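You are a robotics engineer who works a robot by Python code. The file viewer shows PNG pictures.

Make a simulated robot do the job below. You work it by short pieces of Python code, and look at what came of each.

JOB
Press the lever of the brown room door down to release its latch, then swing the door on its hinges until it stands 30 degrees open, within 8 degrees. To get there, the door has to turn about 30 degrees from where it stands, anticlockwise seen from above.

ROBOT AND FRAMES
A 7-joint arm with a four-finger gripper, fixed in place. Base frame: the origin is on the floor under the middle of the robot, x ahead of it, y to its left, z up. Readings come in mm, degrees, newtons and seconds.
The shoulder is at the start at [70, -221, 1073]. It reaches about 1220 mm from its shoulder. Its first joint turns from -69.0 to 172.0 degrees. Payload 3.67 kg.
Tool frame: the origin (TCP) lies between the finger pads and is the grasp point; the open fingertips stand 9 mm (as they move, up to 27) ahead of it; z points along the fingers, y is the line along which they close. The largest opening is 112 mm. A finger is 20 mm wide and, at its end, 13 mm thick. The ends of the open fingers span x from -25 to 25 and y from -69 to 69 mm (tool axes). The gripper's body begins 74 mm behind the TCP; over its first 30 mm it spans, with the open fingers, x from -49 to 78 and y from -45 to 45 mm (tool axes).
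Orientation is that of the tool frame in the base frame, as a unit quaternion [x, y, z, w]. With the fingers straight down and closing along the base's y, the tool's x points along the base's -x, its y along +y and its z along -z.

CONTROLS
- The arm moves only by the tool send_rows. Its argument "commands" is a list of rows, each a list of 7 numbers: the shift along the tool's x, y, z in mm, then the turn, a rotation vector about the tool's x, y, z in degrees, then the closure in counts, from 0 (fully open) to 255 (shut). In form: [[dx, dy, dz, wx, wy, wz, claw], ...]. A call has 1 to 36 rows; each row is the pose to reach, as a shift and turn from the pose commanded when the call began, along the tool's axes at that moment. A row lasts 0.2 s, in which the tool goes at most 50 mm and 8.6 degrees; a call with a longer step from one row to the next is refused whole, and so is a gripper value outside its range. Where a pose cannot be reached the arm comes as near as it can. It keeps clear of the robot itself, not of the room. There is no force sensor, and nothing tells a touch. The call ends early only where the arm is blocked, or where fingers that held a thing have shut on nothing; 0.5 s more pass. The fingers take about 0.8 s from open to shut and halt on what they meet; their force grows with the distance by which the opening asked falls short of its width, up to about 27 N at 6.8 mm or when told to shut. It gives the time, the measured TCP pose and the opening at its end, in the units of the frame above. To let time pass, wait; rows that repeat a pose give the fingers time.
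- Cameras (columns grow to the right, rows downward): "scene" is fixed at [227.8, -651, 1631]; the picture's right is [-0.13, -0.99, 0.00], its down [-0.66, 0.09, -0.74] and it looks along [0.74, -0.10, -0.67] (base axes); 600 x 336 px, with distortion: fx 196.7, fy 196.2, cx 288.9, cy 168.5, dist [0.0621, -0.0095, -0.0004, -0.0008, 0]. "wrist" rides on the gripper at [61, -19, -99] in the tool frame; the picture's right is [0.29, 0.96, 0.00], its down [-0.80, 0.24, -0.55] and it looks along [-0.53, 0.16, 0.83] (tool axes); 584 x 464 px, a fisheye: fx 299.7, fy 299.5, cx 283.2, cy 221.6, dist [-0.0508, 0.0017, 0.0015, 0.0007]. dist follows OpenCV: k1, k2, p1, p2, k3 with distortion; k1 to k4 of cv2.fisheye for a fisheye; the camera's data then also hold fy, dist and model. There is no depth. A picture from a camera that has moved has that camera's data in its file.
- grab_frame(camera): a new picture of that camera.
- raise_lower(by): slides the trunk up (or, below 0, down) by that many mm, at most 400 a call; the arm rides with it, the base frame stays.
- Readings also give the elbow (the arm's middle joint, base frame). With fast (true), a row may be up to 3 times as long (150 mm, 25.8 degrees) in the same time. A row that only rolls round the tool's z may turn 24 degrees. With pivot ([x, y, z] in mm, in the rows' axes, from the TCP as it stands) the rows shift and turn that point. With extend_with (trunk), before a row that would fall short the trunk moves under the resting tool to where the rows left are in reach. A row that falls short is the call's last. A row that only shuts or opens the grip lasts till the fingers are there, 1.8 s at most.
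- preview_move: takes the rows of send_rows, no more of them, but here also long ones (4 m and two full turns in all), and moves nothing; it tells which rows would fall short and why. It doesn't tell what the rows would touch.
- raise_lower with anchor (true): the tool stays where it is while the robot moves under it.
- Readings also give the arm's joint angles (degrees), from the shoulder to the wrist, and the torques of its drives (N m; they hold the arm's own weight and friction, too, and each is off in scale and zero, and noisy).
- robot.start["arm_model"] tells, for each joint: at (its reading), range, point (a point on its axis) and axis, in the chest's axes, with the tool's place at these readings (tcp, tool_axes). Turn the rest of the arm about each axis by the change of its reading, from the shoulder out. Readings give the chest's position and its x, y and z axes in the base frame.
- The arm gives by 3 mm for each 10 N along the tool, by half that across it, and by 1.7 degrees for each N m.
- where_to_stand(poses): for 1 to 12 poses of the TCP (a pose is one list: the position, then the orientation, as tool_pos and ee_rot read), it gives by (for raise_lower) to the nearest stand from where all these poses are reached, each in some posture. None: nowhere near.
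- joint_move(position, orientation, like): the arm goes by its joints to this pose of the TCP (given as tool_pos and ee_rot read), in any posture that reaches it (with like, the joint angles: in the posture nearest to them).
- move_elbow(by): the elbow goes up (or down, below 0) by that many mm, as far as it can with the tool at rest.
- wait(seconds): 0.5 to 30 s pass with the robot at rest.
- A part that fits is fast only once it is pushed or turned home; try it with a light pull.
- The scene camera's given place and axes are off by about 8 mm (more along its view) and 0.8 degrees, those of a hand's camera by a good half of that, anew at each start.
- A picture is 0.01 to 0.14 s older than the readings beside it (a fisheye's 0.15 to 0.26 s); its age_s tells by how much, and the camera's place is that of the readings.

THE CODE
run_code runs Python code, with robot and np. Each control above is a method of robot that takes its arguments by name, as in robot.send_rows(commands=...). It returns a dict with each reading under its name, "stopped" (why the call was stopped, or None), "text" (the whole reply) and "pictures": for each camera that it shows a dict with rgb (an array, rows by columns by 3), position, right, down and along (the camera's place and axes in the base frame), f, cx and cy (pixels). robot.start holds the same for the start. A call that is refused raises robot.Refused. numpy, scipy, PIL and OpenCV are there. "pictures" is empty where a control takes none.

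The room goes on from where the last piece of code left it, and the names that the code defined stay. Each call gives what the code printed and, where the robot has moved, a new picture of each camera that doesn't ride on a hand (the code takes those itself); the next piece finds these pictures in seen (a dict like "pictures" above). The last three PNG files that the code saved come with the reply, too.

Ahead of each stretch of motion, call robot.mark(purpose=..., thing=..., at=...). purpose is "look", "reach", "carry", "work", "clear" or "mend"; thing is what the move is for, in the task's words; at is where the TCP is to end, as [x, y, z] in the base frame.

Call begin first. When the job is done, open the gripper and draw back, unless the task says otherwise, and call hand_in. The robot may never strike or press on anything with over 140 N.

Request:
begin()

```text
The code runs in /workdir/runs/start0.
t: 0.0
tool_pos: [831.2, -289.7, 1162.1]
ee_rot: [0.001, 1.0, 0.0, -0.001]
gripper_width: 112.0
joint angles: [151.2, 4.3, -2.1, 79.7, -2.9, -70.8, -3.0]
joint torques: [29.63, -4.06, 0.52, -20.58, -0.05, -0.25, -0.04]
elbow: [350.3, -258.4, 1511.2]
trunk travel left (down, up): [-521.0, 319.0]
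chest position: [11.2, -0.6, 1074.2]
chest axes: [[0.9999, -0.0004, -0.0109], [0.0004, 1.0, 0.0003], [0.0109, -0.0003, 0.9999]]
at 0 s; pictures: scene
```

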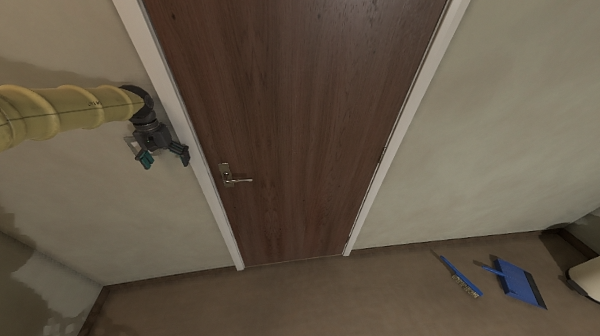

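```python
import cv2
from PIL import Image
print(robot.start.keys())
for k,v in robot.start.items():
    if k!='pictures': print(k, v)
s=robot.grab_frame(camera='scene')['pictures']['scene']
w=robot.grab_frame(camera='wrist')['pictures']['wrist']
for p in (s,w):
    print({k:v for k,v in p.items() if k!='rgb'})
Image.fromarray(s['rgb']).resize((1800,1008),Image.LANCZOS).save('s.png')
Image.fromarray(w['rgb']).resize((1168,928),Image.LANCZOS).save('w.png')
Image.fromarray(s['rgb'][140:210,190:290]).resize((1200,840),Image.BICUBIC).save('sc.png')
```

```text
dict_keys(['stopped', 'text', 't', 'tool_pos', 'ee_rot', 'gripper_width', 'joint angles', 'joint torques', 'elbow', 'trunk travel left (down, up)', 'chest position', 'chest axes', 'pictures', 'arm_model'])
stopped None
text t: 0.0
tool_pos: [831.2, -289.7, 1162.1]
ee_rot: [0.001, 1.0, 0.0, -0.001]
gripper_width: 112.0
joint angles: [151.2, 4.3, -2.1, 79.7, -2.9, -70.8, -3.0]
joint torques: [29.63, -4.06, 0.52, -20.58, -0.05, -0.25, -0.04]
elbow: [350.3, -258.4, 1511.2]
trunk travel left (down, up): [-521.0, 319.0]
chest position: [11.2, -0.6, 1074.2]
chest axes: [[0.9999, -0.0004, -0.0109], [0.0004, 1.0, 0.0003], [0.0109, -0.0003, 0.9999]]
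t 0.0
tool_pos [831.2, -289.7, 1162.1]
ee_rot [0.001, 1.0, 0.0, -0.001]
gripper_width 112.0
joint angles [151.2, 4.3, -2.1, 79.7, -2.9, -70.8, -3.0]
joint torques [29.63, -4.06, 0.52, -20.58, -0.05, -0.25, -0.04]
elbow [350.3, -258.4, 1511.2]
trunk travel left (down, up) [-521.0, 319.0]
chest position [11.2, -0.6, 1074.2]
chest axes [[0.9999, -0.0004, -0.0109], [0.0004, 1.0, 0.0003], [0.0109, -0.0003, 0.9999]]
arm_model {'at': [151.18, 4.33, -2.12, 79.66, -2.86, -70.8, -3.0], 'range': [[-66.0, 170.0], [-23.0, 147.0], [-147.0, 147.0], [2.0, 144.0], [-164.0, 164.0], [-115.0, 115.0], [-172.0, 172.0]], 'point': [[58.3, -135.8, -1.2], [58.3, -221.1, -1.1], [131.8, -232.9, 136.0], [335.4, -261.6, 438.5], [492.5, -271.7, 425.7], [802.5, -288.0, 324.8], [803.6, -288.0, 269.8]], 'axis': [[0.0, -1.0, 0.0003], [0.8813, -0.0002, -0.4725], [0.4711, -0.0752, 0.8788], [0.0682, 0.9965, 0.0487], [0.9497, -0.0499, -0.3092], [-0.0528, -0.9986, -0.0012], [0.0208, 0.0001, -0.9998]], 'slides': [False, False, False, False, False, False, False], 'tcp': [807.1, -288.0, 103.4], 'tool_axes': [[-0.9998, 0.0005, -0.0208], [0.0005, 1.0, 0.0001], [0.0208, 0.0001, -0.9998]]}
{'position': array([ 227.8, -651. , 1631. ]), 'right': array([-0.133 , -0.9911,  0.    ]), 'down': array([-0.6615,  0.0887, -0.7447]), 'along': array([ 0.7381, -0.099 , -0.6674]), 'f': 196.7, 'cx': 288.9, 'cy': 168.5, 'fy': 196.2, 'dist': array([ 0.0621, -0.0095, -0.0004, -0.0008,  0.    ]), 'model': 'radial', 'age_s': 0.108}
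{'position': array([ 773. , -308.1, 1261.6]), 'right': array([-0.2867,  0.9581, -0.    ]), 'down': array([0.7986, 0.239 , 0.5524]), 'along': array([ 0.5292,  0.1583, -0.8336]), 'f': 299.7, 'cx': 283.2, 'cy': 221.6, 'fy': 299.5, 'dist': array([-0.0508,  0.0017,  0.0015,  0.0007]), 'model': 'fisheye', 'age_s': 0.209}
at 0 s; pictures: s.png, w.png, sc.png
```

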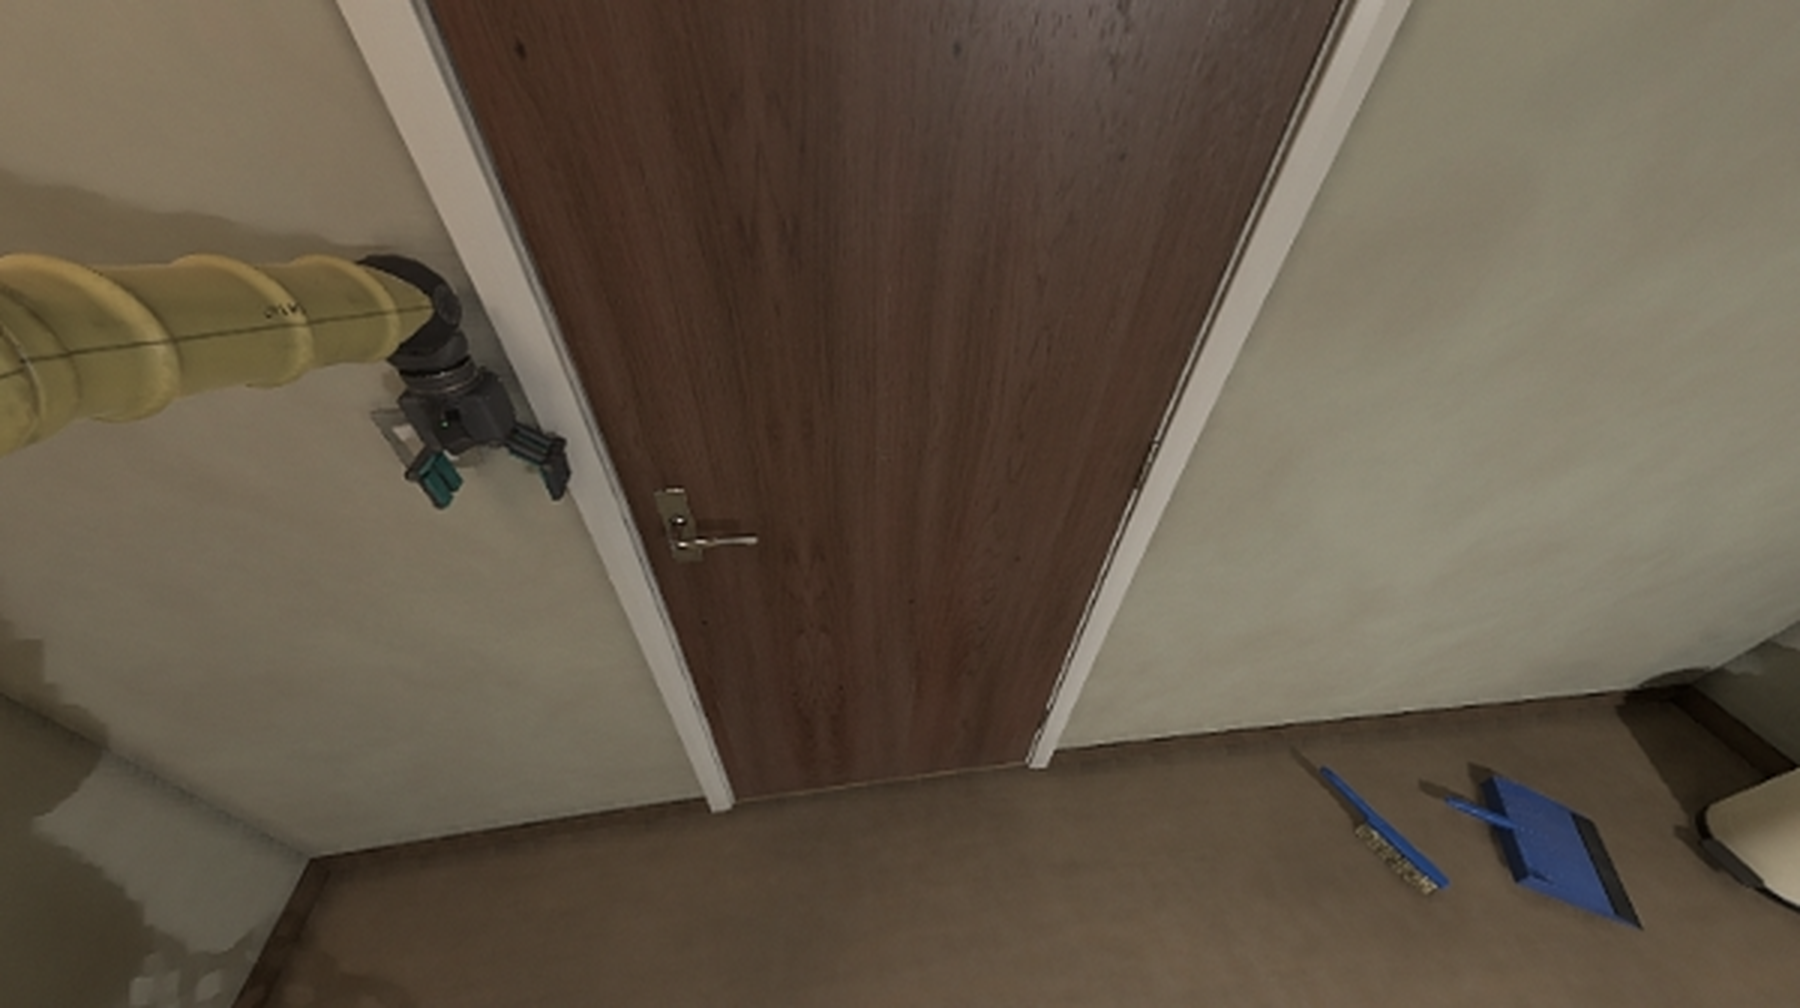

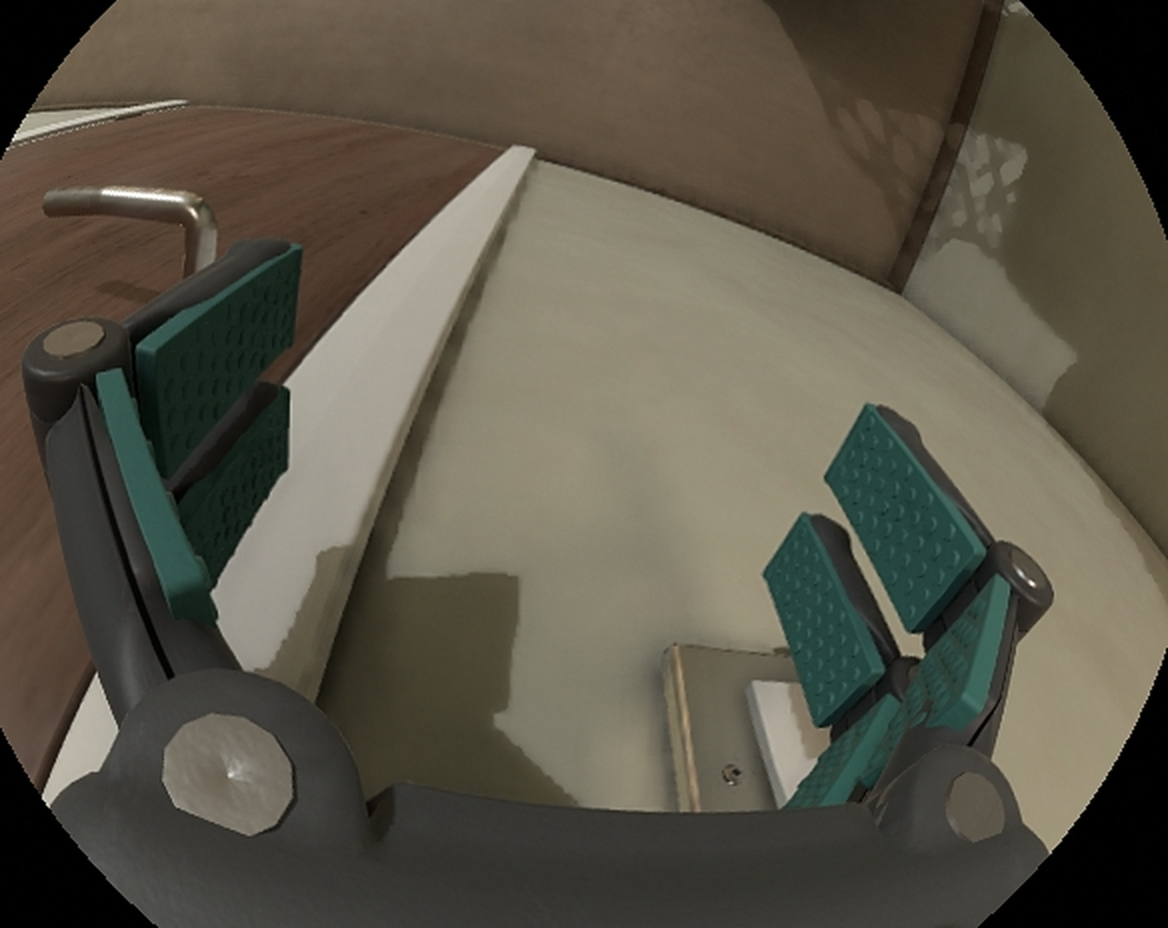

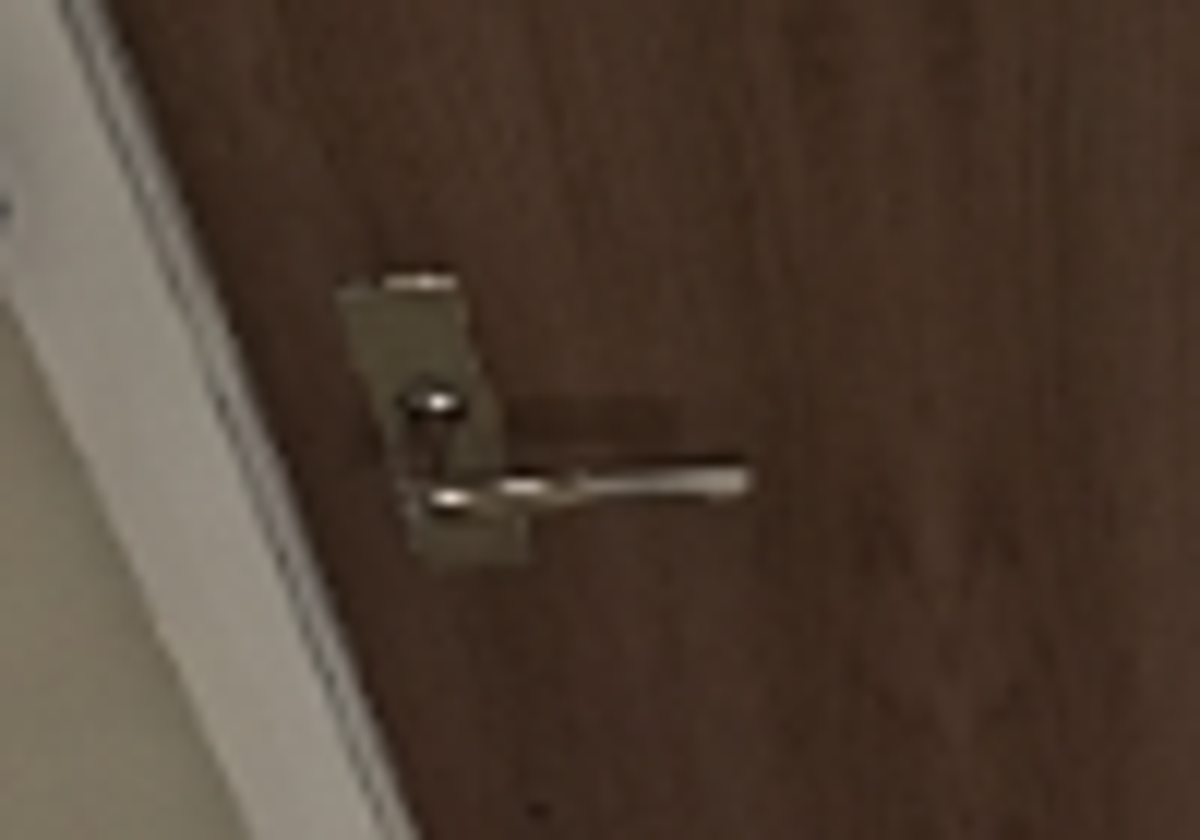

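```python
from scipy.spatial.transform import Rotation as R
np.set_printoptions(precision=2,suppress=True)
def K(p): return np.array([[p['f'],0,p['cx']],[0,p['fy'],p['cy']],[0,0,1.]])
def ray(p,u,v):
    pt=np.array([[[u,v]]],float)
    if p['model']=='fisheye': n=cv2.fisheye.undistortPoints(pt,K(p),np.array(p['dist'],float))[0,0]
    else: n=cv2.undistortPointsIter(pt,K(p),np.array(p['dist'],float),None,None,(3,100,1e-9))[0,0]
    d=n[0]*p['right']+n[1]*p['down']+p['along']
    return np.array(p['position'],float),d/np.linalg.norm(d)
def proj(p,X):
    X=np.atleast_2d(np.array(X,float))-p['position']
    c=X@np.array([p['right'],p['down'],p['along']]).T
    if p['model']=='fisheye':
        r=np.hypot(c[:,0],c[:,1]); th=np.arctan2(r,c[:,2]); k=p['dist']
        td=th*(1+k[0]*th**2+k[1]*th**4+k[2]*th**6+k[3]*th**8)
        return np.c_[p['f']*td*c[:,0]/r+p['cx'],p['fy']*td*c[:,1]/r+p['cy']]
    return cv2.projectPoints(c,np.zeros(3),np.zeros(3),K(p),np.array(p['dist'],float))[0][:,0]
def plane(p,u,v,ax,val):
    o,d=ray(p,u,v); return o+d*(val-o[ax])/d[ax]
def tri(*rs):
    A=np.zeros((3,3));b=np.zeros(3)
    for o,d in rs:
        M=np.eye(3)-np.outer(d,d);A+=M;b+=M@o
    X=np.linalg.solve(A,b)
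    return X,[round(np.linalg.norm(np.cross(X-o,d)),1) for o,d in rs]
s0,w0=s,w
f3=lambda u,v:((u+.5)/3-.5,(v+.5)/3-.5)
f2=lambda u,v:((u+.5)/2-.5,(v+.5)/2-.5)
fc=lambda u,v:((u+.5)/12-.5+190,(v+.5)/12-.5+140)
for n,uv in dict(doorL=(735,802),doorR=(1028,763),caseL=(712,812),caseL2=(730,810),caseR=(1030,769),caseR2=(1046,767),wallL=(312,858),wallL2=(706,797),wallR=(1058,749),wallR2=(1620,690)).items():
    print(n,plane(s,*f3(*uv),2,0))
for n,uv in dict(case1=(513,146),case2=(535,150),wall=(537,158),corner=(902,293),cR=(187,101),d=(200,106),d2=(500,149)).items():
    print('w',n,plane(w,*f2(*uv),2,0))
print('tip',tri(ray(s,*fc(750,480)),ray(w,*f2(46,204))))
print('elbow',tri(ray(s,*fc(445,503)),ray(w,*f2(198,208))))
def crop(p,x0,y0,x1,y1,sc,name,gain=1):
    im=np.clip(p['rgb'][y0:y1,x0:x1].astype(float)*gain,0,255).astype(np.uint8)
    Image.fromarray(im).resize(((x1-x0)*sc,(y1-y0)*sc),Image.BICUBIC).save(name)
crop(s,320,120,420,270,8,'a.png',1.4)
crop(w,0,30,160,170,8,'b.png',1.3)
```

```text
doorL [ 922.66 -393.13    0.  ]
doorR [  918.71 -1190.29     0.  ]
caseL [ 906.5  -335.48    0.  ]
caseL2 [ 904.63 -381.17    0.  ]
caseR [  902.31 -1190.1      0.  ]
caseR2 [  902.27 -1235.33     0.  ]
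wallL [951.5  596.67   0.  ]
wallL2 [ 946.44 -317.2     0.  ]
wallR [  946.36 -1286.89     0.  ]
wallR2 [  939.95 -2964.73     0.  ]
w case1 [ 901.99 -385.23    0.  ]
w case2 [ 898.7  -338.99    0.  ]
w wall [ 914.56 -330.13    0.  ]
w corner [904.44 600.48   0.  ]
w cR [  903.55 -1201.24     0.  ]
w d [  915.05 -1156.79     0.  ]
w d2 [ 915.09 -409.56    0.  ]
tip (array([ 851.64, -574.06, 1025.62]), [np.float64(3.2), np.float64(3.2)])
elbow (array([ 851.1 , -464.48, 1021.97]), [np.float64(2.4), np.float64(2.4)])
at 0 s; pictures: a.png, b.png
```

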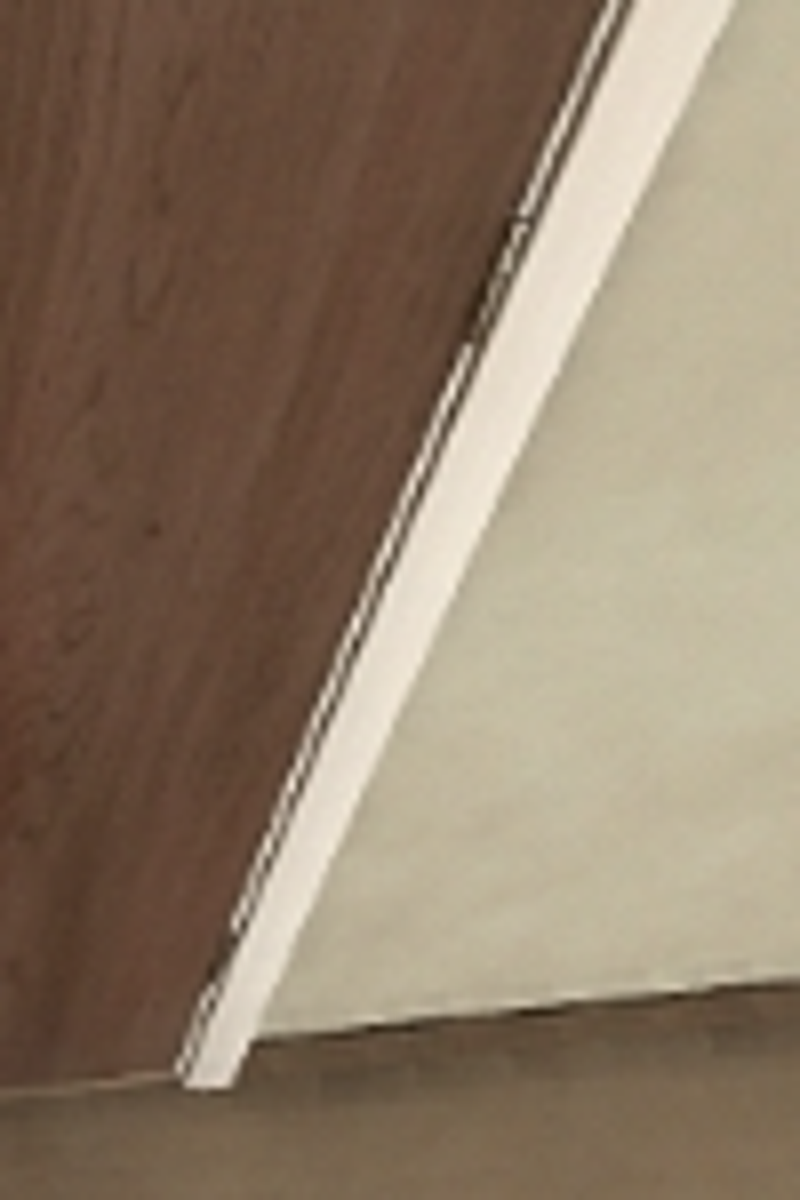

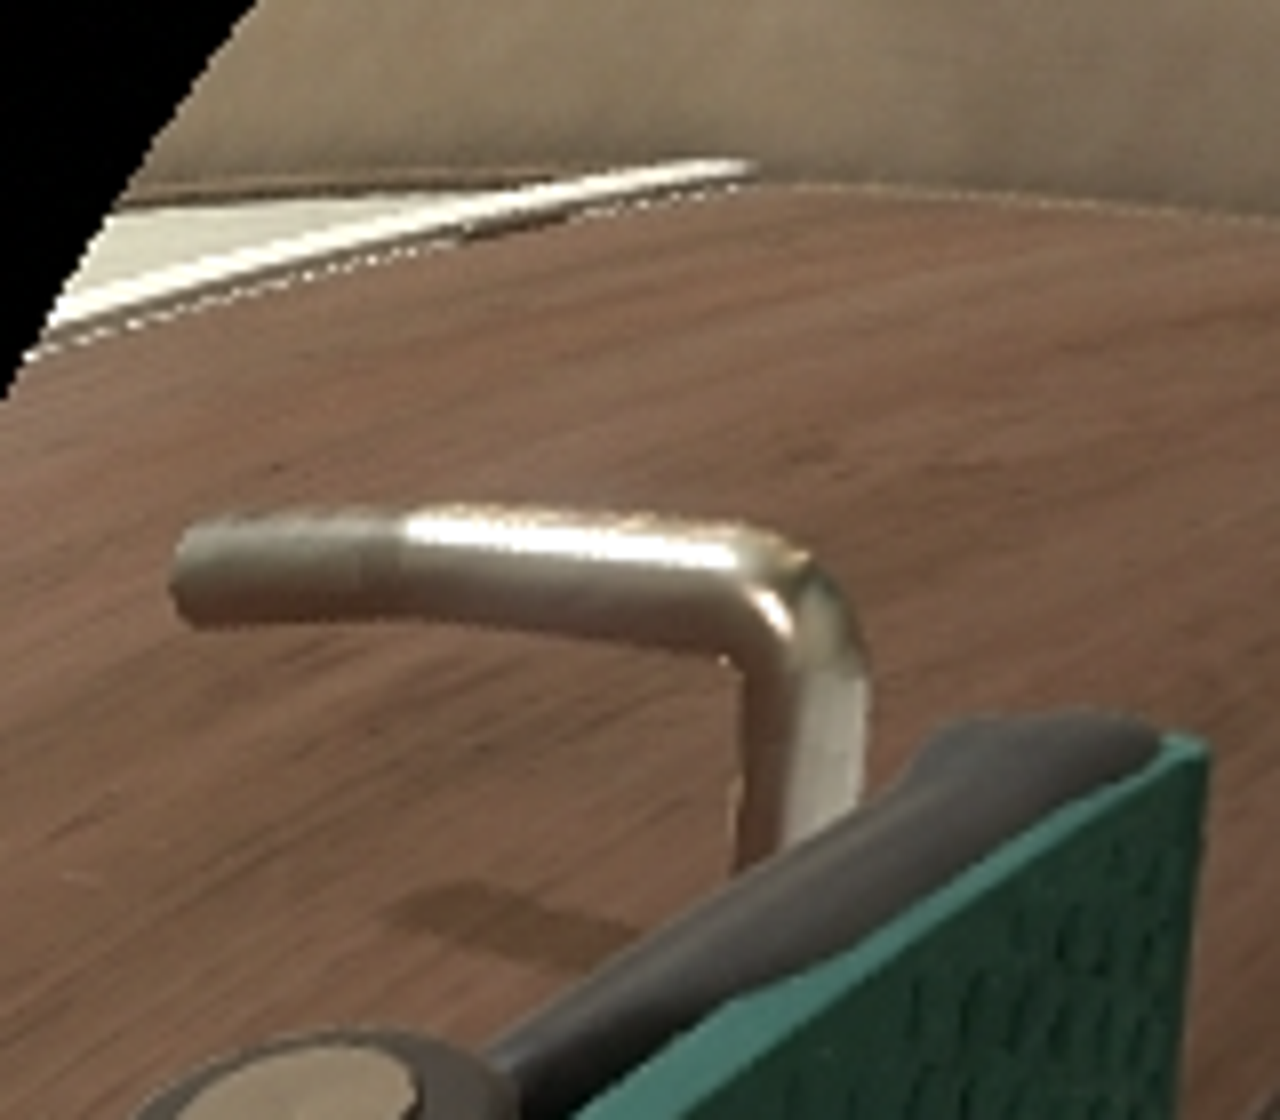

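```python
from scipy.spatial.transform import Slerp
cur_p=np.array(robot.start['tool_pos']); cur_R=R.from_quat(robot.start['ee_rot'])
def rows_for(poses,p0=None,R0=None):
    p0=cur_p if p0 is None else p0; R0=cur_R if R0 is None else R0
    return [[*map(float,R0.inv().apply(np.array(p)-p0)),*map(float,(R0.inv()*r).as_rotvec(degrees=True)),int(c)] for p,r,c in poses]
Rg=R.from_matrix(np.array([[0,-1,0],[0,0,-1],[1,0,0]],float).T)
pre=np.array([765,-530,1023.])
G=np.array([853,-530,1023.]); A=np.array([851,-458,1023.]); H=np.array([905,-1185,0.])
def pose(lev,door,back=0):
    rl=R.from_euler('x',lev,degrees=True); rd=R.from_euler('z',door,degrees=True)
    p=A+rl.apply(G-A)-np.array([back,0,0]); p=H+rd.apply(p-H)
    return p,rd*rl*Rg
def ease(n,a=0.25):
    t=np.arange(1,n+1)/n; v=1/(1-a)
    return np.where(t<a,v*t*t/(2*a),np.where(t>1-a,1-v*(1-t)**2/(2*a),v*(t-a/2)))
sl=Slerp([0,1],R.concatenate([cur_R,Rg]))
ctrl=np.array([735,-470,1055.])
app=[((1-u)**2*cur_p+2*u*(1-u)*ctrl+u*u*pre,sl(u),round(110*u)) for u in ease(20)]
pts=np.array([[x,y,z] for x in(-25,25) for y in(-80,80) for z in(-40,27)]+[[x,y,z] for x in(-49,90) for y in(-45,45) for z in(-74,-130)])
print([round((p+r.apply(pts))[:,0].max()) for p,r,c in app])
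seq=app+[(*pose(0,0),110),(*pose(20,0),255),(*pose(45,0),255),(*pose(45,4),255),(*pose(0,8),255),(*pose(0,15),255),(*pose(0,22),255),(*pose(0,30),255),(*pose(0,30,100),110)]
r=robot.preview_move(commands=rows_for(seq)); print(r['text'])
print(robot.where_to_stand(poses=[[*map(float,p),*map(float,q.as_quat())] for p,q,c in seq[-10:]])['text'])
for uv in [(522,215),(472,345),(240,930),(212,985)]:
    print(plane(s0,(uv[0]+.5)/8-.5+320,(uv[1]+.5)/8-.5+120,0,905))
```

```text
[879, 874, 867, 856, 847, 843, 839, 836, 832, 828, 823, 819, 814, 809, 804, 800, 796, 794, 792, 792]
every row is in reach
by: 0.0
[  905.   -1181.65  1101.07]
[  905.   -1183.42  1004.11]
[  905.   -1182.24   314.32]
[  905.   -1175.16   216.91]
at 0 s; pictures: scene
```

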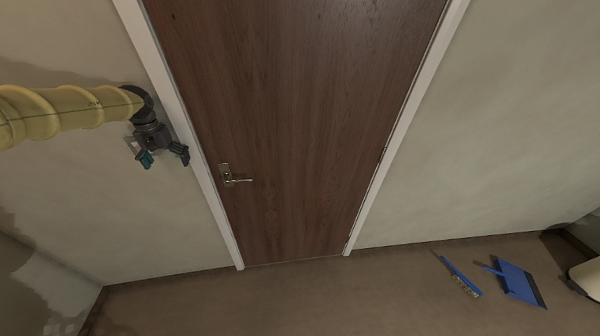

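```python
log=[]
def go(poses,**kw):
    global cur_p,cur_R
    r=robot.send_rows(commands=rows_for(poses),**kw)
    cur_p,cur_R=np.array(poses[-1][0]),poses[-1][1]
    print(r['text']); print('stopped',r['stopped'])
    print('err',np.array(r['tool_pos'])-cur_p,(R.from_quat(r['ee_rot'])*cur_R.inv()).as_rotvec(degrees=True))
    log.append(r); return r
robot.mark(purpose='reach',thing='lever of the brown room door',at=[853,-530,1023])
r=go(app)
w1=robot.grab_frame(camera='wrist')['pictures']['wrist']
Image.fromarray(w1['rgb']).resize((1168,928),Image.LANCZOS).save('w.png')
print(proj(w1,[[851,-574,1025],[851,-464,1022]])*2)
```

```text
t: 5.0
tool_pos: [766.0, -529.8, 1023.1]
ee_rot: [0.5, -0.498, 0.501, -0.5]
gripper_width: 63.0
joint angles: [131.2, -2.2, -43.2, 120.8, -25.1, 88.1, -52.7]
joint torques: [28.57, -7.65, -7.36, -10.56, 1.45, 1.54, -0.11]
elbow: [480.2, -226.2, 1394.5]
joints allow a turn about the tool's z of: [340.0, -140.0]
trunk travel left (down, up): [-521.0, 319.0]
chest position: [11.2, -0.6, 1074.2]
chest axes: [[0.9999, 0.0, -0.0109], [0.0, 1.0, 0.0004], [0.0109, -0.0004, 0.9999]]
stopped None
err [1.  0.2 0.1] [-0.17 -0.17  0.06]
[[602.45 163.19]
 [516.96 455.56]]
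at 5 s; pictures: scene, w.png
```

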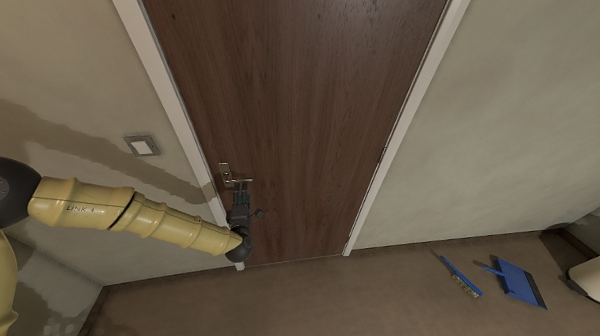

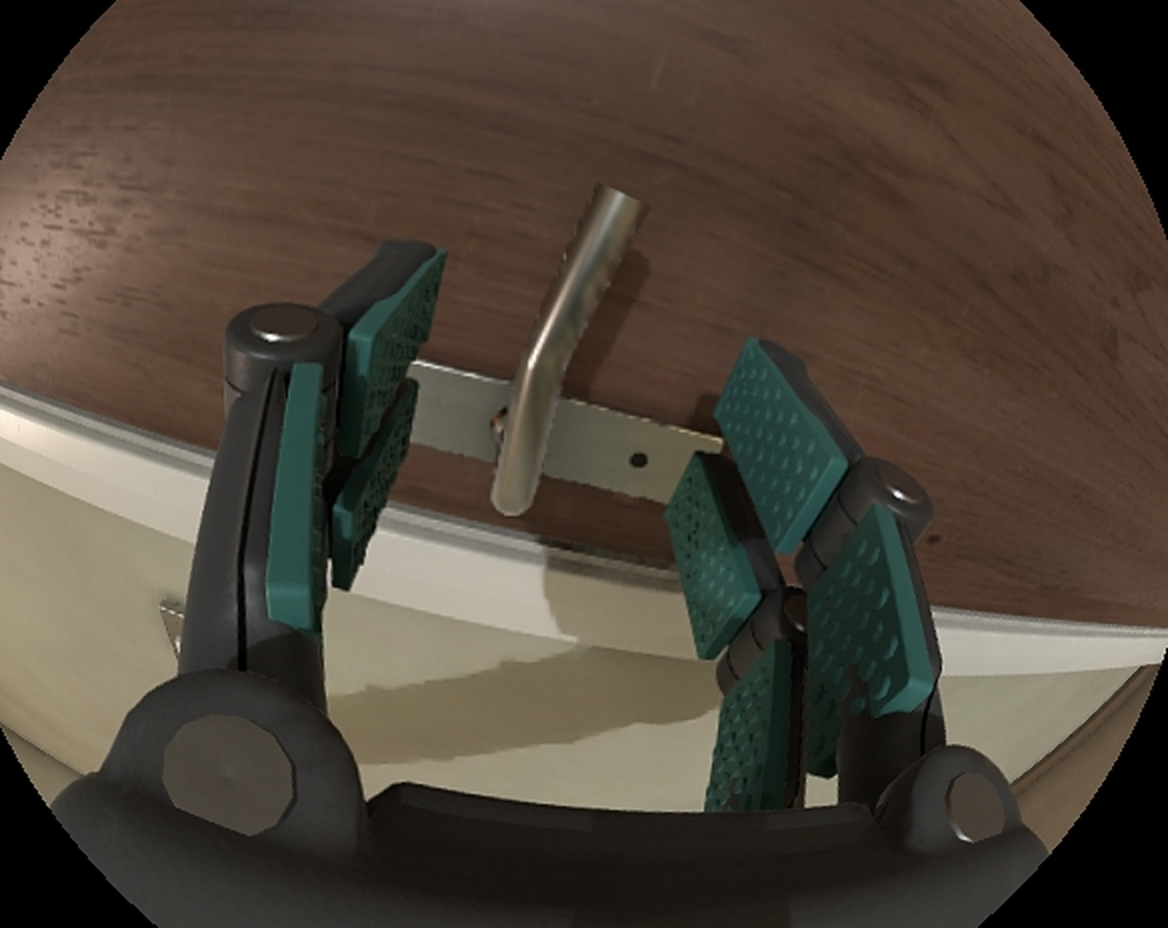

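```python
fb=lambda u,v:((u+.5)/8-.5,(v+.5)/8-.5+30)
print('tip',tri(ray(w1,*f2(621,194)),ray(w0,*fb(190,575))))
print('tip3',tri(ray(w1,*f2(621,194)),ray(w0,*fb(190,575)),ray(s0,*fc(750,480))))
print('kink',tri(ray(w1,*f2(546,358)),ray(w0,*fb(400,565))))
print('elbow',tri(ray(w1,*f2(513,492)),ray(w0,*fb(790,620))))
print('knot',tri(ray(w1,*f2(934,539)),ray(w0,*f2(362,212))), tri(ray(w1,*f2(934,539)),ray(s0,*fc(540,810))))
print('rose',tri(ray(w1,*f2(515,430)),ray(s0,*fc(435,410))))
crop(w1,190,80,380,280,6,'a.png',1.3)
def ortho(p,origin,ex,ey,nx,ny,mm):
    gx,gy=np.meshgrid(np.arange(nx),np.arange(ny))
    X=np.array(origin)+gx.reshape(-1,1)*mm*np.array(ex)+gy.reshape(-1,1)*mm*np.array(ey)
    uv=proj(p,X).reshape(ny,nx,2).astype(np.float32)
    return cv2.remap(p['rgb'],uv[...,0],uv[...,1],cv2.INTER_CUBIC)
Image.fromarray(ortho(w0,[930,-420,1025],[0,-1,0],[-1,0,0],1000,600,.2)).save('b.png')
Image.fromarray(ortho(w1,[850,-420,1080],[0,-1,0],[0,0,-1],1000,600,.2)).save('c.png')
```

```text
tip (array([ 852.36, -570.62, 1021.97]), [np.float64(6.7), np.float64(6.7)])
tip3 (array([ 852.26, -571.51, 1021.47]), [np.float64(7.0), np.float64(6.6), np.float64(1.2)])
kink (array([ 844.16, -515.28, 1029.43]), [np.float64(8.0), np.float64(8.0)])
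elbow (array([ 847.51, -455.81, 1023.67]), [np.float64(5.9), np.float64(5.9)])
knot (array([ 902.73, -448.32,  760.78]), [np.float64(8.3), np.float64(8.3)]) (array([ 889.85, -453.46,  781.6 ]), [np.float64(9.9), np.float64(9.9)])
rose (array([ 896.03, -453.25, 1024.2 ]), [np.float64(6.3), np.float64(6.3)])
at 5 s; pictures: a.png, b.png, c.png
```

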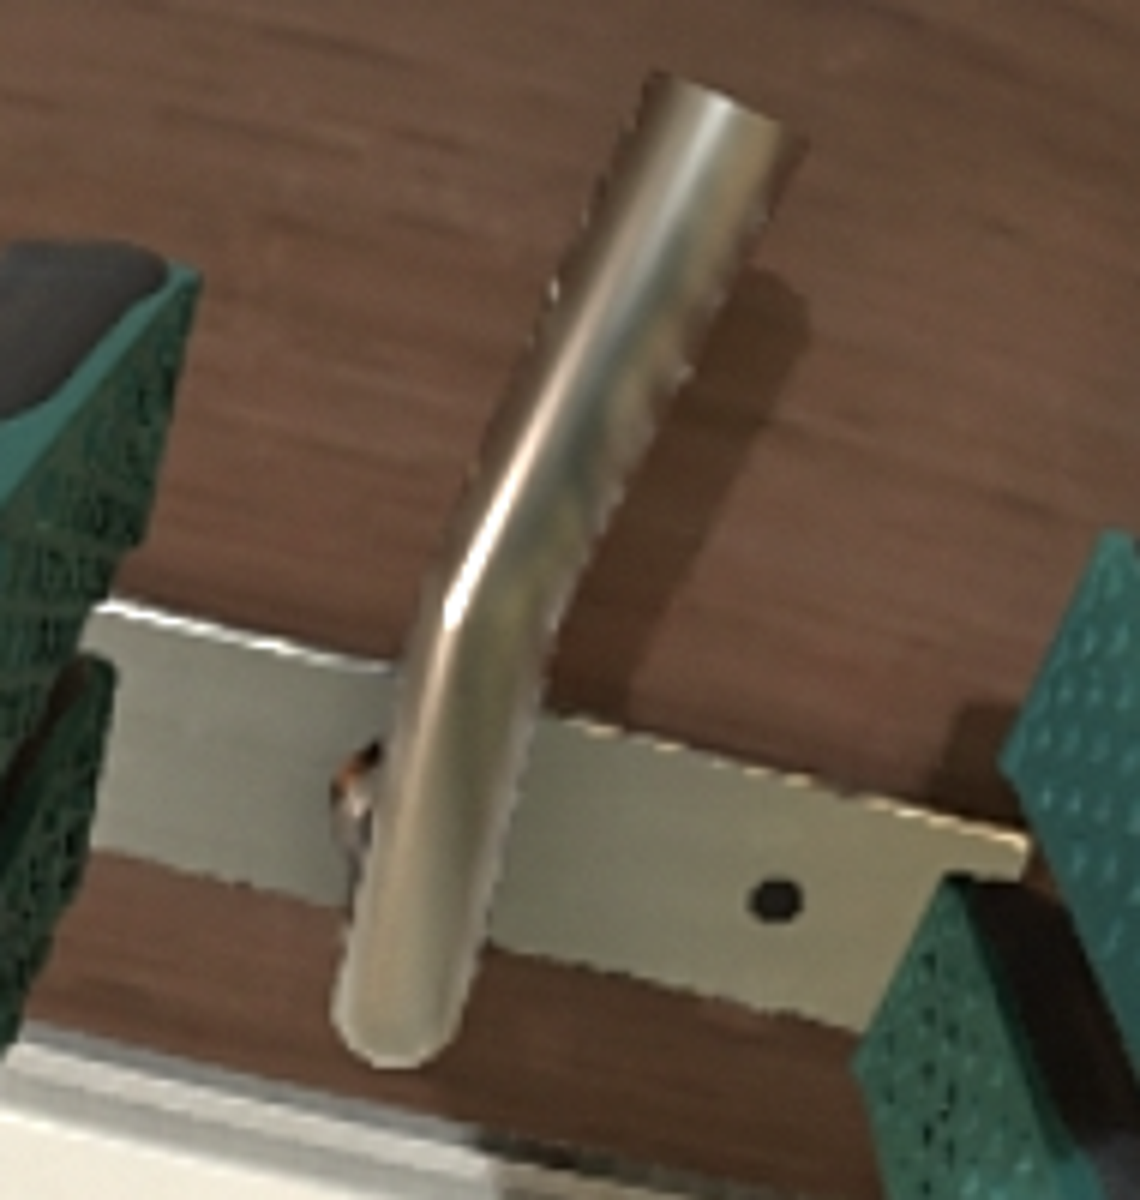

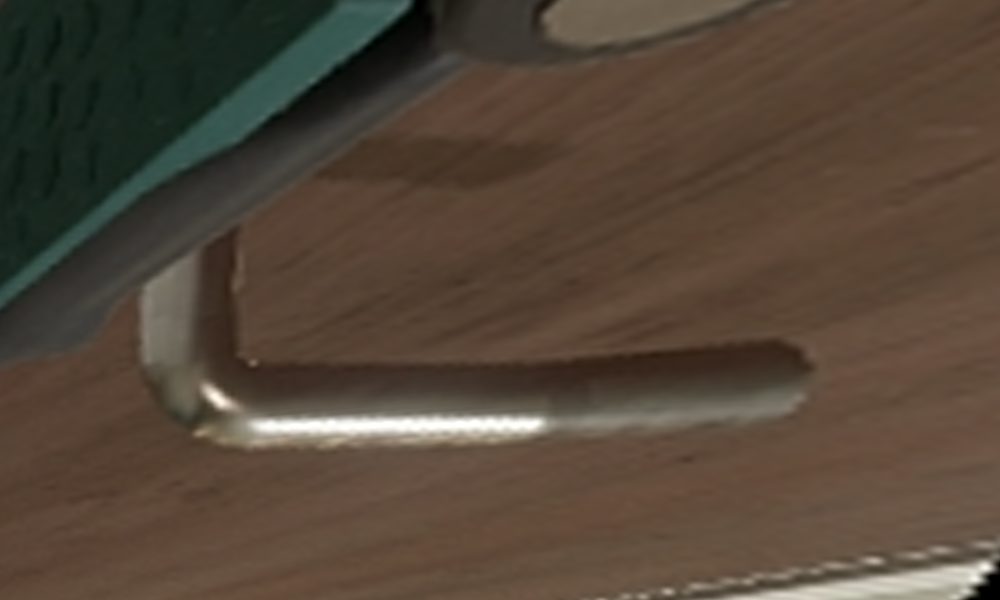

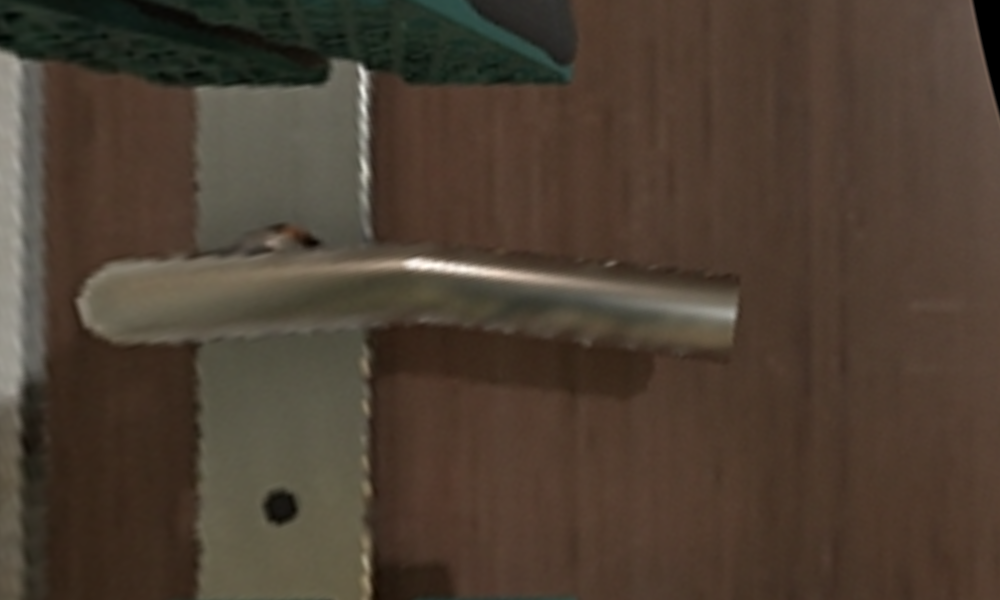

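```python
from scipy.optimize import least_squares
T0=(np.array(robot.start['tool_pos']),R.from_quat(robot.start['ee_rot']))
T1=(np.array(log[0]['tool_pos']),R.from_quat(log[0]['ee_rot']))
def adj(p,d):
    B=np.array([p['right'],p['down'],p['along']]).T
    B2=B@R.from_rotvec(d[3:6],degrees=True).as_matrix()
    q=dict(p); q['position']=p['position']+B@d[:3]; q['right'],q['down'],q['along']=B2.T; return q
pads0=[(-1,0,0,302,247),(-1,1,0,294,345),(-1,0,1,157,352),(-1,1,1,166,478),(-1,2,0,290,390),(-1,3,0,288,467),(1,0,0,868,406),(1,1,0,825,478),(1,0,1,975,556),(1,1,1,908,630),(1,2,0,803,515),(1,3,0,763,573),(1,2,1,873,668),(1,3,1,815,724)]
pads1=[(-1,0,0,446,252),(-1,1,0,432,340),(-1,0,1,367,340),(-1,1,1,358,455),(-1,2,0,418,382),(-1,3,0,412,445),(-1,2,1,350,512),(-1,3,1,347,590),(1,0,0,750,339),(1,1,0,714,412),(1,0,1,835,463),(1,1,1,781,552),(1,2,0,697,453),(1,3,0,665,512),(1,2,1,748,594),(1,3,1,700,657)]
fa=lambda u,v:((u+.5)/6-.5+190,(v+.5)/6-.5+80)
obs={'tip':[('w1',fa(728,105),1),('w0',fb(195,575),1.5),('s',fc(748,480),.7)],
 'elbow':[('w1',fa(400,1000),3),('w0',fb(790,620),2),('s',fc(445,503),1)],
 'knot':[('w1',f2(934,539),.7),('w0',f2(362,212),.7),('s',fc(540,810),.5)],
 'rose':[('w1',fa(410,810),3),('s',fc(435,412),1)],
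 'plateTR':[('w1',fa(98,603),1.5),('s',fc(458,282),.7)],
 'plateBR':[('w1',fa(1030,838),1),('s',fc(530,560),.7)],
 'c1':[('w0',f2(513,146),1),('s',f3(730,810),1)],
 'c2':[('w0',f2(535,150),1),('s',f3(712,812),1)],
 'c3':[('w0',f2(187,101),1.5),('s',f3(1030,769),1)]}
names=list(obs); base=dict(w0=w0,w1=w1,s=s0)
X0=[tri(*[ray(base[c],*uv) for c,uv,_ in obs[n]])[0] for n in names]
def res(x):
    dw,ds,g=x[:6],x[6:12],x[12:18]; P=dict(zip(names,x[18:].reshape(-1,3)))
    cams=dict(w0=adj(w0,dw),w1=adj(w1,dw),s=adj(s0,ds))
    o=[dw/[4,4,6,.5,.5,.5],ds/[8,8,12,.8,.8,.8],(g-[25,5,9,22,35,0])/[1,1,1,10,10,1]]
    xs=[g[0],g[1],-g[1],-g[0]]
    for pads,T,c,half,zt in((pads0,T0,'w0',56,g[2]),(pads1,T1,'w1',31.5,g[3])):
        for sd,i,b,u,v in pads:
            o.append((proj(cams[c],T[0]+T[1].apply([xs[i],sd*(half+g[5]),zt-b*g[4]]))[0]-f2(u,v))/2.5)
    for n in names:
        for c,uv,sg in obs[n]: o.append((proj(cams[c],P[n])[0]-uv)/sg)
    o.append([P[n][2]/2 for n in('c1','c2','c3')])
    o.append((P['plateTR']-P['plateBR'])[:2]/.5)
    return np.concatenate(o)
sol=least_squares(res,np.r_[np.zeros(12),25,5,9,22,35,0,np.ravel(X0)],loss='soft_l1')
x=sol.x; sd=np.sqrt(np.diag(np.linalg.inv(sol.jac.T@sol.jac)))
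print(x[:6],x[6:12],x[12:18],sol.cost,np.abs(sol.fun).max())
for n,p,e in zip(names,x[18:].reshape(-1,3),sd[18:].reshape(-1,3)): print(n,p,e)
dw,ds=x[:6],x[6:12]
W0,W1,S0=adj(w0,dw),adj(w1,dw),adj(s0,ds)
for uv in [(522,215),(472,345),(240,930),(212,985)]:
    print(plane(S0,(uv[0]+.5)/8-.5+320,(uv[1]+.5)/8-.5+120,0,898))
for n,uv in dict(doorL=(735,802),doorR=(1028,763),wallL=(312,858),wallL2=(706,797),wallR=(1058,749),wallR2=(1620,690)).items():
    print(n,plane(S0,*f3(*uv),2,0))
```

```text
[-0.18 -5.85  3.49  0.5  -0.01  0.3 ] [-0.49 -1.64 -7.69 -0.46  0.11 -0.36] [25.77  5.73  9.2  30.39 47.82  4.18] 27.743361343073587 4.180945417769049
tip [ 847.16 -572.06 1018.96] [2.45 1.45 0.82]
elbow [ 844.93 -461.04 1021.62] [2.28 2.4  2.28]
knot [ 898.57 -451.03  766.26] [2.46 1.72 4.15]
rose [ 891.21 -458.43 1023.8 ] [7.73 4.87 2.91]
plateTR [ 901.39 -474.46 1074.83] [5.27 3.01 1.6 ]
plateBR [ 901.41 -474.53  930.76] [5.29 3.   2.89]
c1 [ 886.21 -386.03   -0.03] [6.18 6.2  2.  ]
c2 [ 884.35 -340.26    0.03] [6.16 6.18 2.  ]
c3 [  885.47 -1196.38     0.03] [8.8  9.92 2.  ]
[  898.   -1181.8   1103.43]
[  898.   -1184.72  1005.59]
[  898.   -1191.73   302.17]
[  898.   -1185.75   201.72]
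doorL [ 902.67 -398.09    0.  ]
doorR [  902.53 -1196.08     0.  ]
wallL [926.6  587.46   0.  ]
wallL2 [ 925.97 -322.25    0.  ]
wallR [  930.6  -1292.87     0.  ]
wallR2 [  932.35 -2985.44     0.  ]
at 5 s; pictures: none, as the robot has not moved
```

```python
def res2(x,wp):
    dw,ds,g=x[:6],x[6:12],x[12:21]; P=dict(zip(names,x[21:].reshape(-1,3)))
    cams=dict(w0=adj(w0,dw),w1=adj(w1,dw),s=adj(s0,ds))
    o=[dw/[4,4,6,.5,.5,.5],ds/[8,8,12,.8,.8,.8],(g-[25,5,9,22,40,56,56,31.5,31.5])/[1,1,2,10,10,3,3,3,3]]
    xs=[g[0],g[1],-g[1],-g[0]]
    for pads,T,c,half,zt in((pads0,T0,'w0',g[5:7],g[2]),(pads1,T1,'w1',g[7:9],g[3])):
        for sd,i,b,u,v in pads:
            o.append((proj(cams[c],T[0]+T[1].apply([xs[i],sd*half[b],zt-b*g[4]]))[0]-f2(u,v))*wp)
    for n in names:
        for c,uv,sg in obs[n]: o.append((proj(cams[c],P[n])[0]-uv)/sg)
    o.append([P[n][2]/2 for n in('c1','c2','c3')])
    o.append((P['plateTR']-P['plateBR'])[:2]/.5)
    o.append([(P['knot'][0]-P['plateBR'][0]-5)/3,(P['knot'][0]-P['c1'][0]-15)/5])
    return np.concatenate(o)
for wp in(0.001,.4):
    sol=least_squares(res2,np.r_[np.zeros(12),25,5,9,22,40,56,56,31.5,31.5,np.ravel(X0)],loss='soft_l1',args=(wp,))
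    x=sol.x; print(x[:6],x[6:12],x[12:21],sol.cost,np.abs(sol.fun).max())
    for n,p in zip(names,x[21:].reshape(-1,3)): print(n,p)
    dw,ds=x[:6],x[6:12]; W0,W1,S0=adj(w0,dw),adj(w1,dw),adj(s0,ds)
    px=x[21:].reshape(-1,3)[4,0]
    print('keyhole',plane(W1,*fa(776,900),0,px),'neck',plane(W0,*fb(803,700),2,1021),plane(W0,*fb(800,790),2,1021),'mid',plane(W0,*fb(400,567),2,1023),plane(W1,*fa(590,400),0,844),plane(W1,*fa(510,585),0,844))
```

```text
[ 0.   -6.72  3.77  0.35  0.07  0.28] [ 0.66  0.05 -2.02 -0.48  0.02 -0.27] [25.    5.    9.   22.01 40.03 56.   56.   31.5  31.5 ] 5.262999180738319 1.6805412691348947
tip [ 847.07 -572.39 1018.71]
elbow [ 845.1  -461.13 1020.76]
knot [ 900.09 -450.53  763.71]
rose [ 889.39 -459.96 1023.48]
plateTR [ 896.98 -477.   1073.81]
plateBR [ 896.98 -477.09  932.6 ]
c1 [ 886.99 -384.09   -0.01]
c2 [ 886.26 -338.24    0.01]
c3 [  887.19 -1192.77     0.01]
keyhole [ 896.98 -455.96  966.2 ] neck [ 854.09 -456.29 1021.  ] [ 865.14 -455.86 1021.  ] mid [ 843.01 -525.07 1023.  ] [ 844.   -540.1  1022.58] [ 844.   -518.35 1024.51]
[-0.71 -6.42  8.86  0.24  0.14  0.25] [-0.89  0.34 -0.58 -0.36 -0.07 -0.32] [24.8   5.53  8.26 28.95 44.73 56.53 57.57 32.9  35.46] 17.811068569067103 1.6051972379363284
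tip [ 849.73 -569.14 1018.4 ]
elbow [ 847.71 -458.47 1020.24]
knot [ 902.71 -448.03  764.39]
rose [ 892.38 -457.03 1022.95]
plateTR [ 899.75 -474.12 1073.06]
plateBR [ 899.75 -474.21  932.48]
c1 [ 890.93 -381.93    0.02]
c2 [ 890.85 -336.09    0.01]
c3 [  892.63 -1188.92    -0.02]
keyhole [ 899.75 -453.16  965.92] neck [ 856.25 -453.13 1021.  ] [ 867.11 -452.71 1021.  ] mid [ 845.38 -520.59 1023.  ] [ 844.   -537.98 1022.58] [ 844.   -516.73 1024.44]
at 5 s; pictures: none, as the robot has not moved
```

```python
G=np.array([849,-537,1022.3]); A=np.array([849,-454,1020.5]); H=np.array([898,-1183,0.])
Rg0=Rg; Rg=R.from_euler('x',5.5,degrees=True)*Rg0
sl=Slerp([0,1],R.concatenate([cur_R,Rg]))
ps=[(cur_p+(G-cur_p)*u,sl(u),round(110+30*u)) for u in ease(6,.35)]+[(G,Rg,255)]
robot.mark(purpose='reach',thing='lever of the brown room door',at=G.tolist())
r=go(ps)
def wr(name='w.png'):
    p=robot.grab_frame(camera='wrist')['pictures']['wrist']
    Image.fromarray(p['rgb']).resize((1168,928),Image.LANCZOS).save(name); return p
w2=wr()
```

```text
t: 7.3
tool_pos: [850.2, -534.3, 1021.0]
ee_rot: [-0.467, 0.532, -0.466, 0.53]
gripper_width: 15.7
joint angles: [130.0, -0.4, -39.3, 110.4, -23.9, 78.6, -45.3]
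joint torques: [34.16, -9.37, -9.18, -15.58, 2.69, 2.28, -0.87]
elbow: [487.9, -241.1, 1387.2]
joints allow a turn about the tool's z of: [330.0, -230.0]
trunk travel left (down, up): [-521.0, 319.0]
chest position: [11.6, -0.9, 1074.1]
chest axes: [[0.9999, 0.0002, -0.0113], [-0.0001, 1.0, 0.0006], [0.0113, -0.0006, 0.9999]]
stopped None
err [ 1.2  2.7 -1.3] [ 1.9   0.17 -0.05]
at 7 s; pictures: scene, w.png
```

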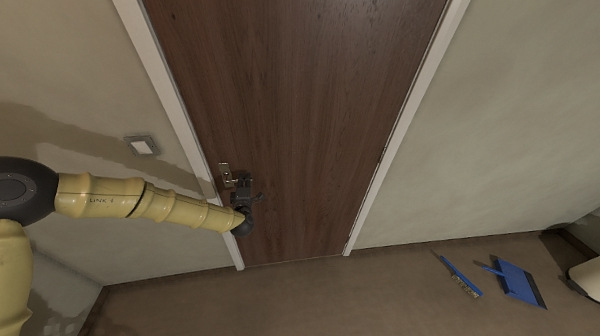

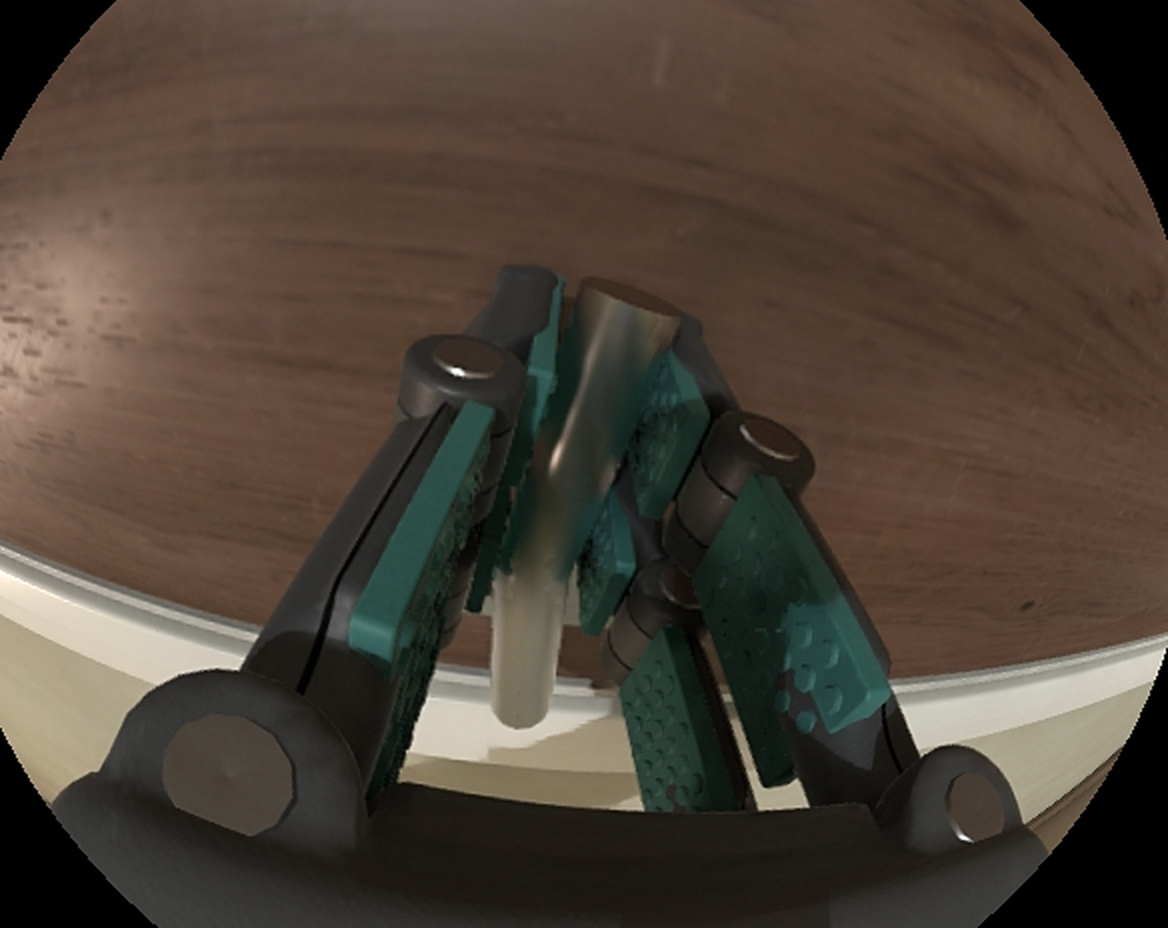

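```python
W2=adj(w2,dw)
print('tip',tri(ray(W2,*f2(631,299)),ray(W1,*fa(728,105)),ray(W0,*fb(195,575))))
print('knot',tri(ray(W2,*f2(1027,605)),ray(W1,*f2(934,539)),ray(W0,*f2(362,212))))
ps=[(*pose(32*u,0),255) for u in ease(8,.3)]
robot.mark(purpose='work',thing='lever of the brown room door',at=ps[-1][0].tolist())
r=go(ps)
w3=wr()
s3=robot.grab_frame(camera='scene')['pictures']['scene']; crop(s3,190,140,290,230,10,'a.png',1.5)
```

```text
tip (array([ 850.12, -569.49, 1017.99]), [np.float64(0.8), np.float64(0.6), np.float64(0.6)])
knot (array([ 901.65, -447.78,  766.2 ]), [np.float64(1.1), np.float64(1.1), np.float64(0.5)])
t: 9.3
tool_pos: [849.4, -524.0, 978.6]
ee_rot: [-0.309, 0.635, -0.312, 0.636]
gripper_width: 14.7
joint angles: [132.2, 8.6, -29.6, 110.4, -25.7, 76.6, -27.5]
joint torques: [27.73, -12.66, -2.53, -11.33, 0.02, 0.87, -0.15]
elbow: [469.9, -314.9, 1394.4]
joints allow a turn about the tool's z of: [290.0, -170.0]
trunk travel left (down, up): [-521.0, 319.0]
chest position: [11.0, -0.7, 1074.2]
chest axes: [[0.9999, -0.0001, -0.0106], [0.0001, 1.0, 0.0004], [0.0106, -0.0004, 0.9999]]
stopped None
err [0.4  1.34 0.56] [ 0.42 -0.18 -0.18]
at 9 s; pictures: scene, w.png, a.png
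```

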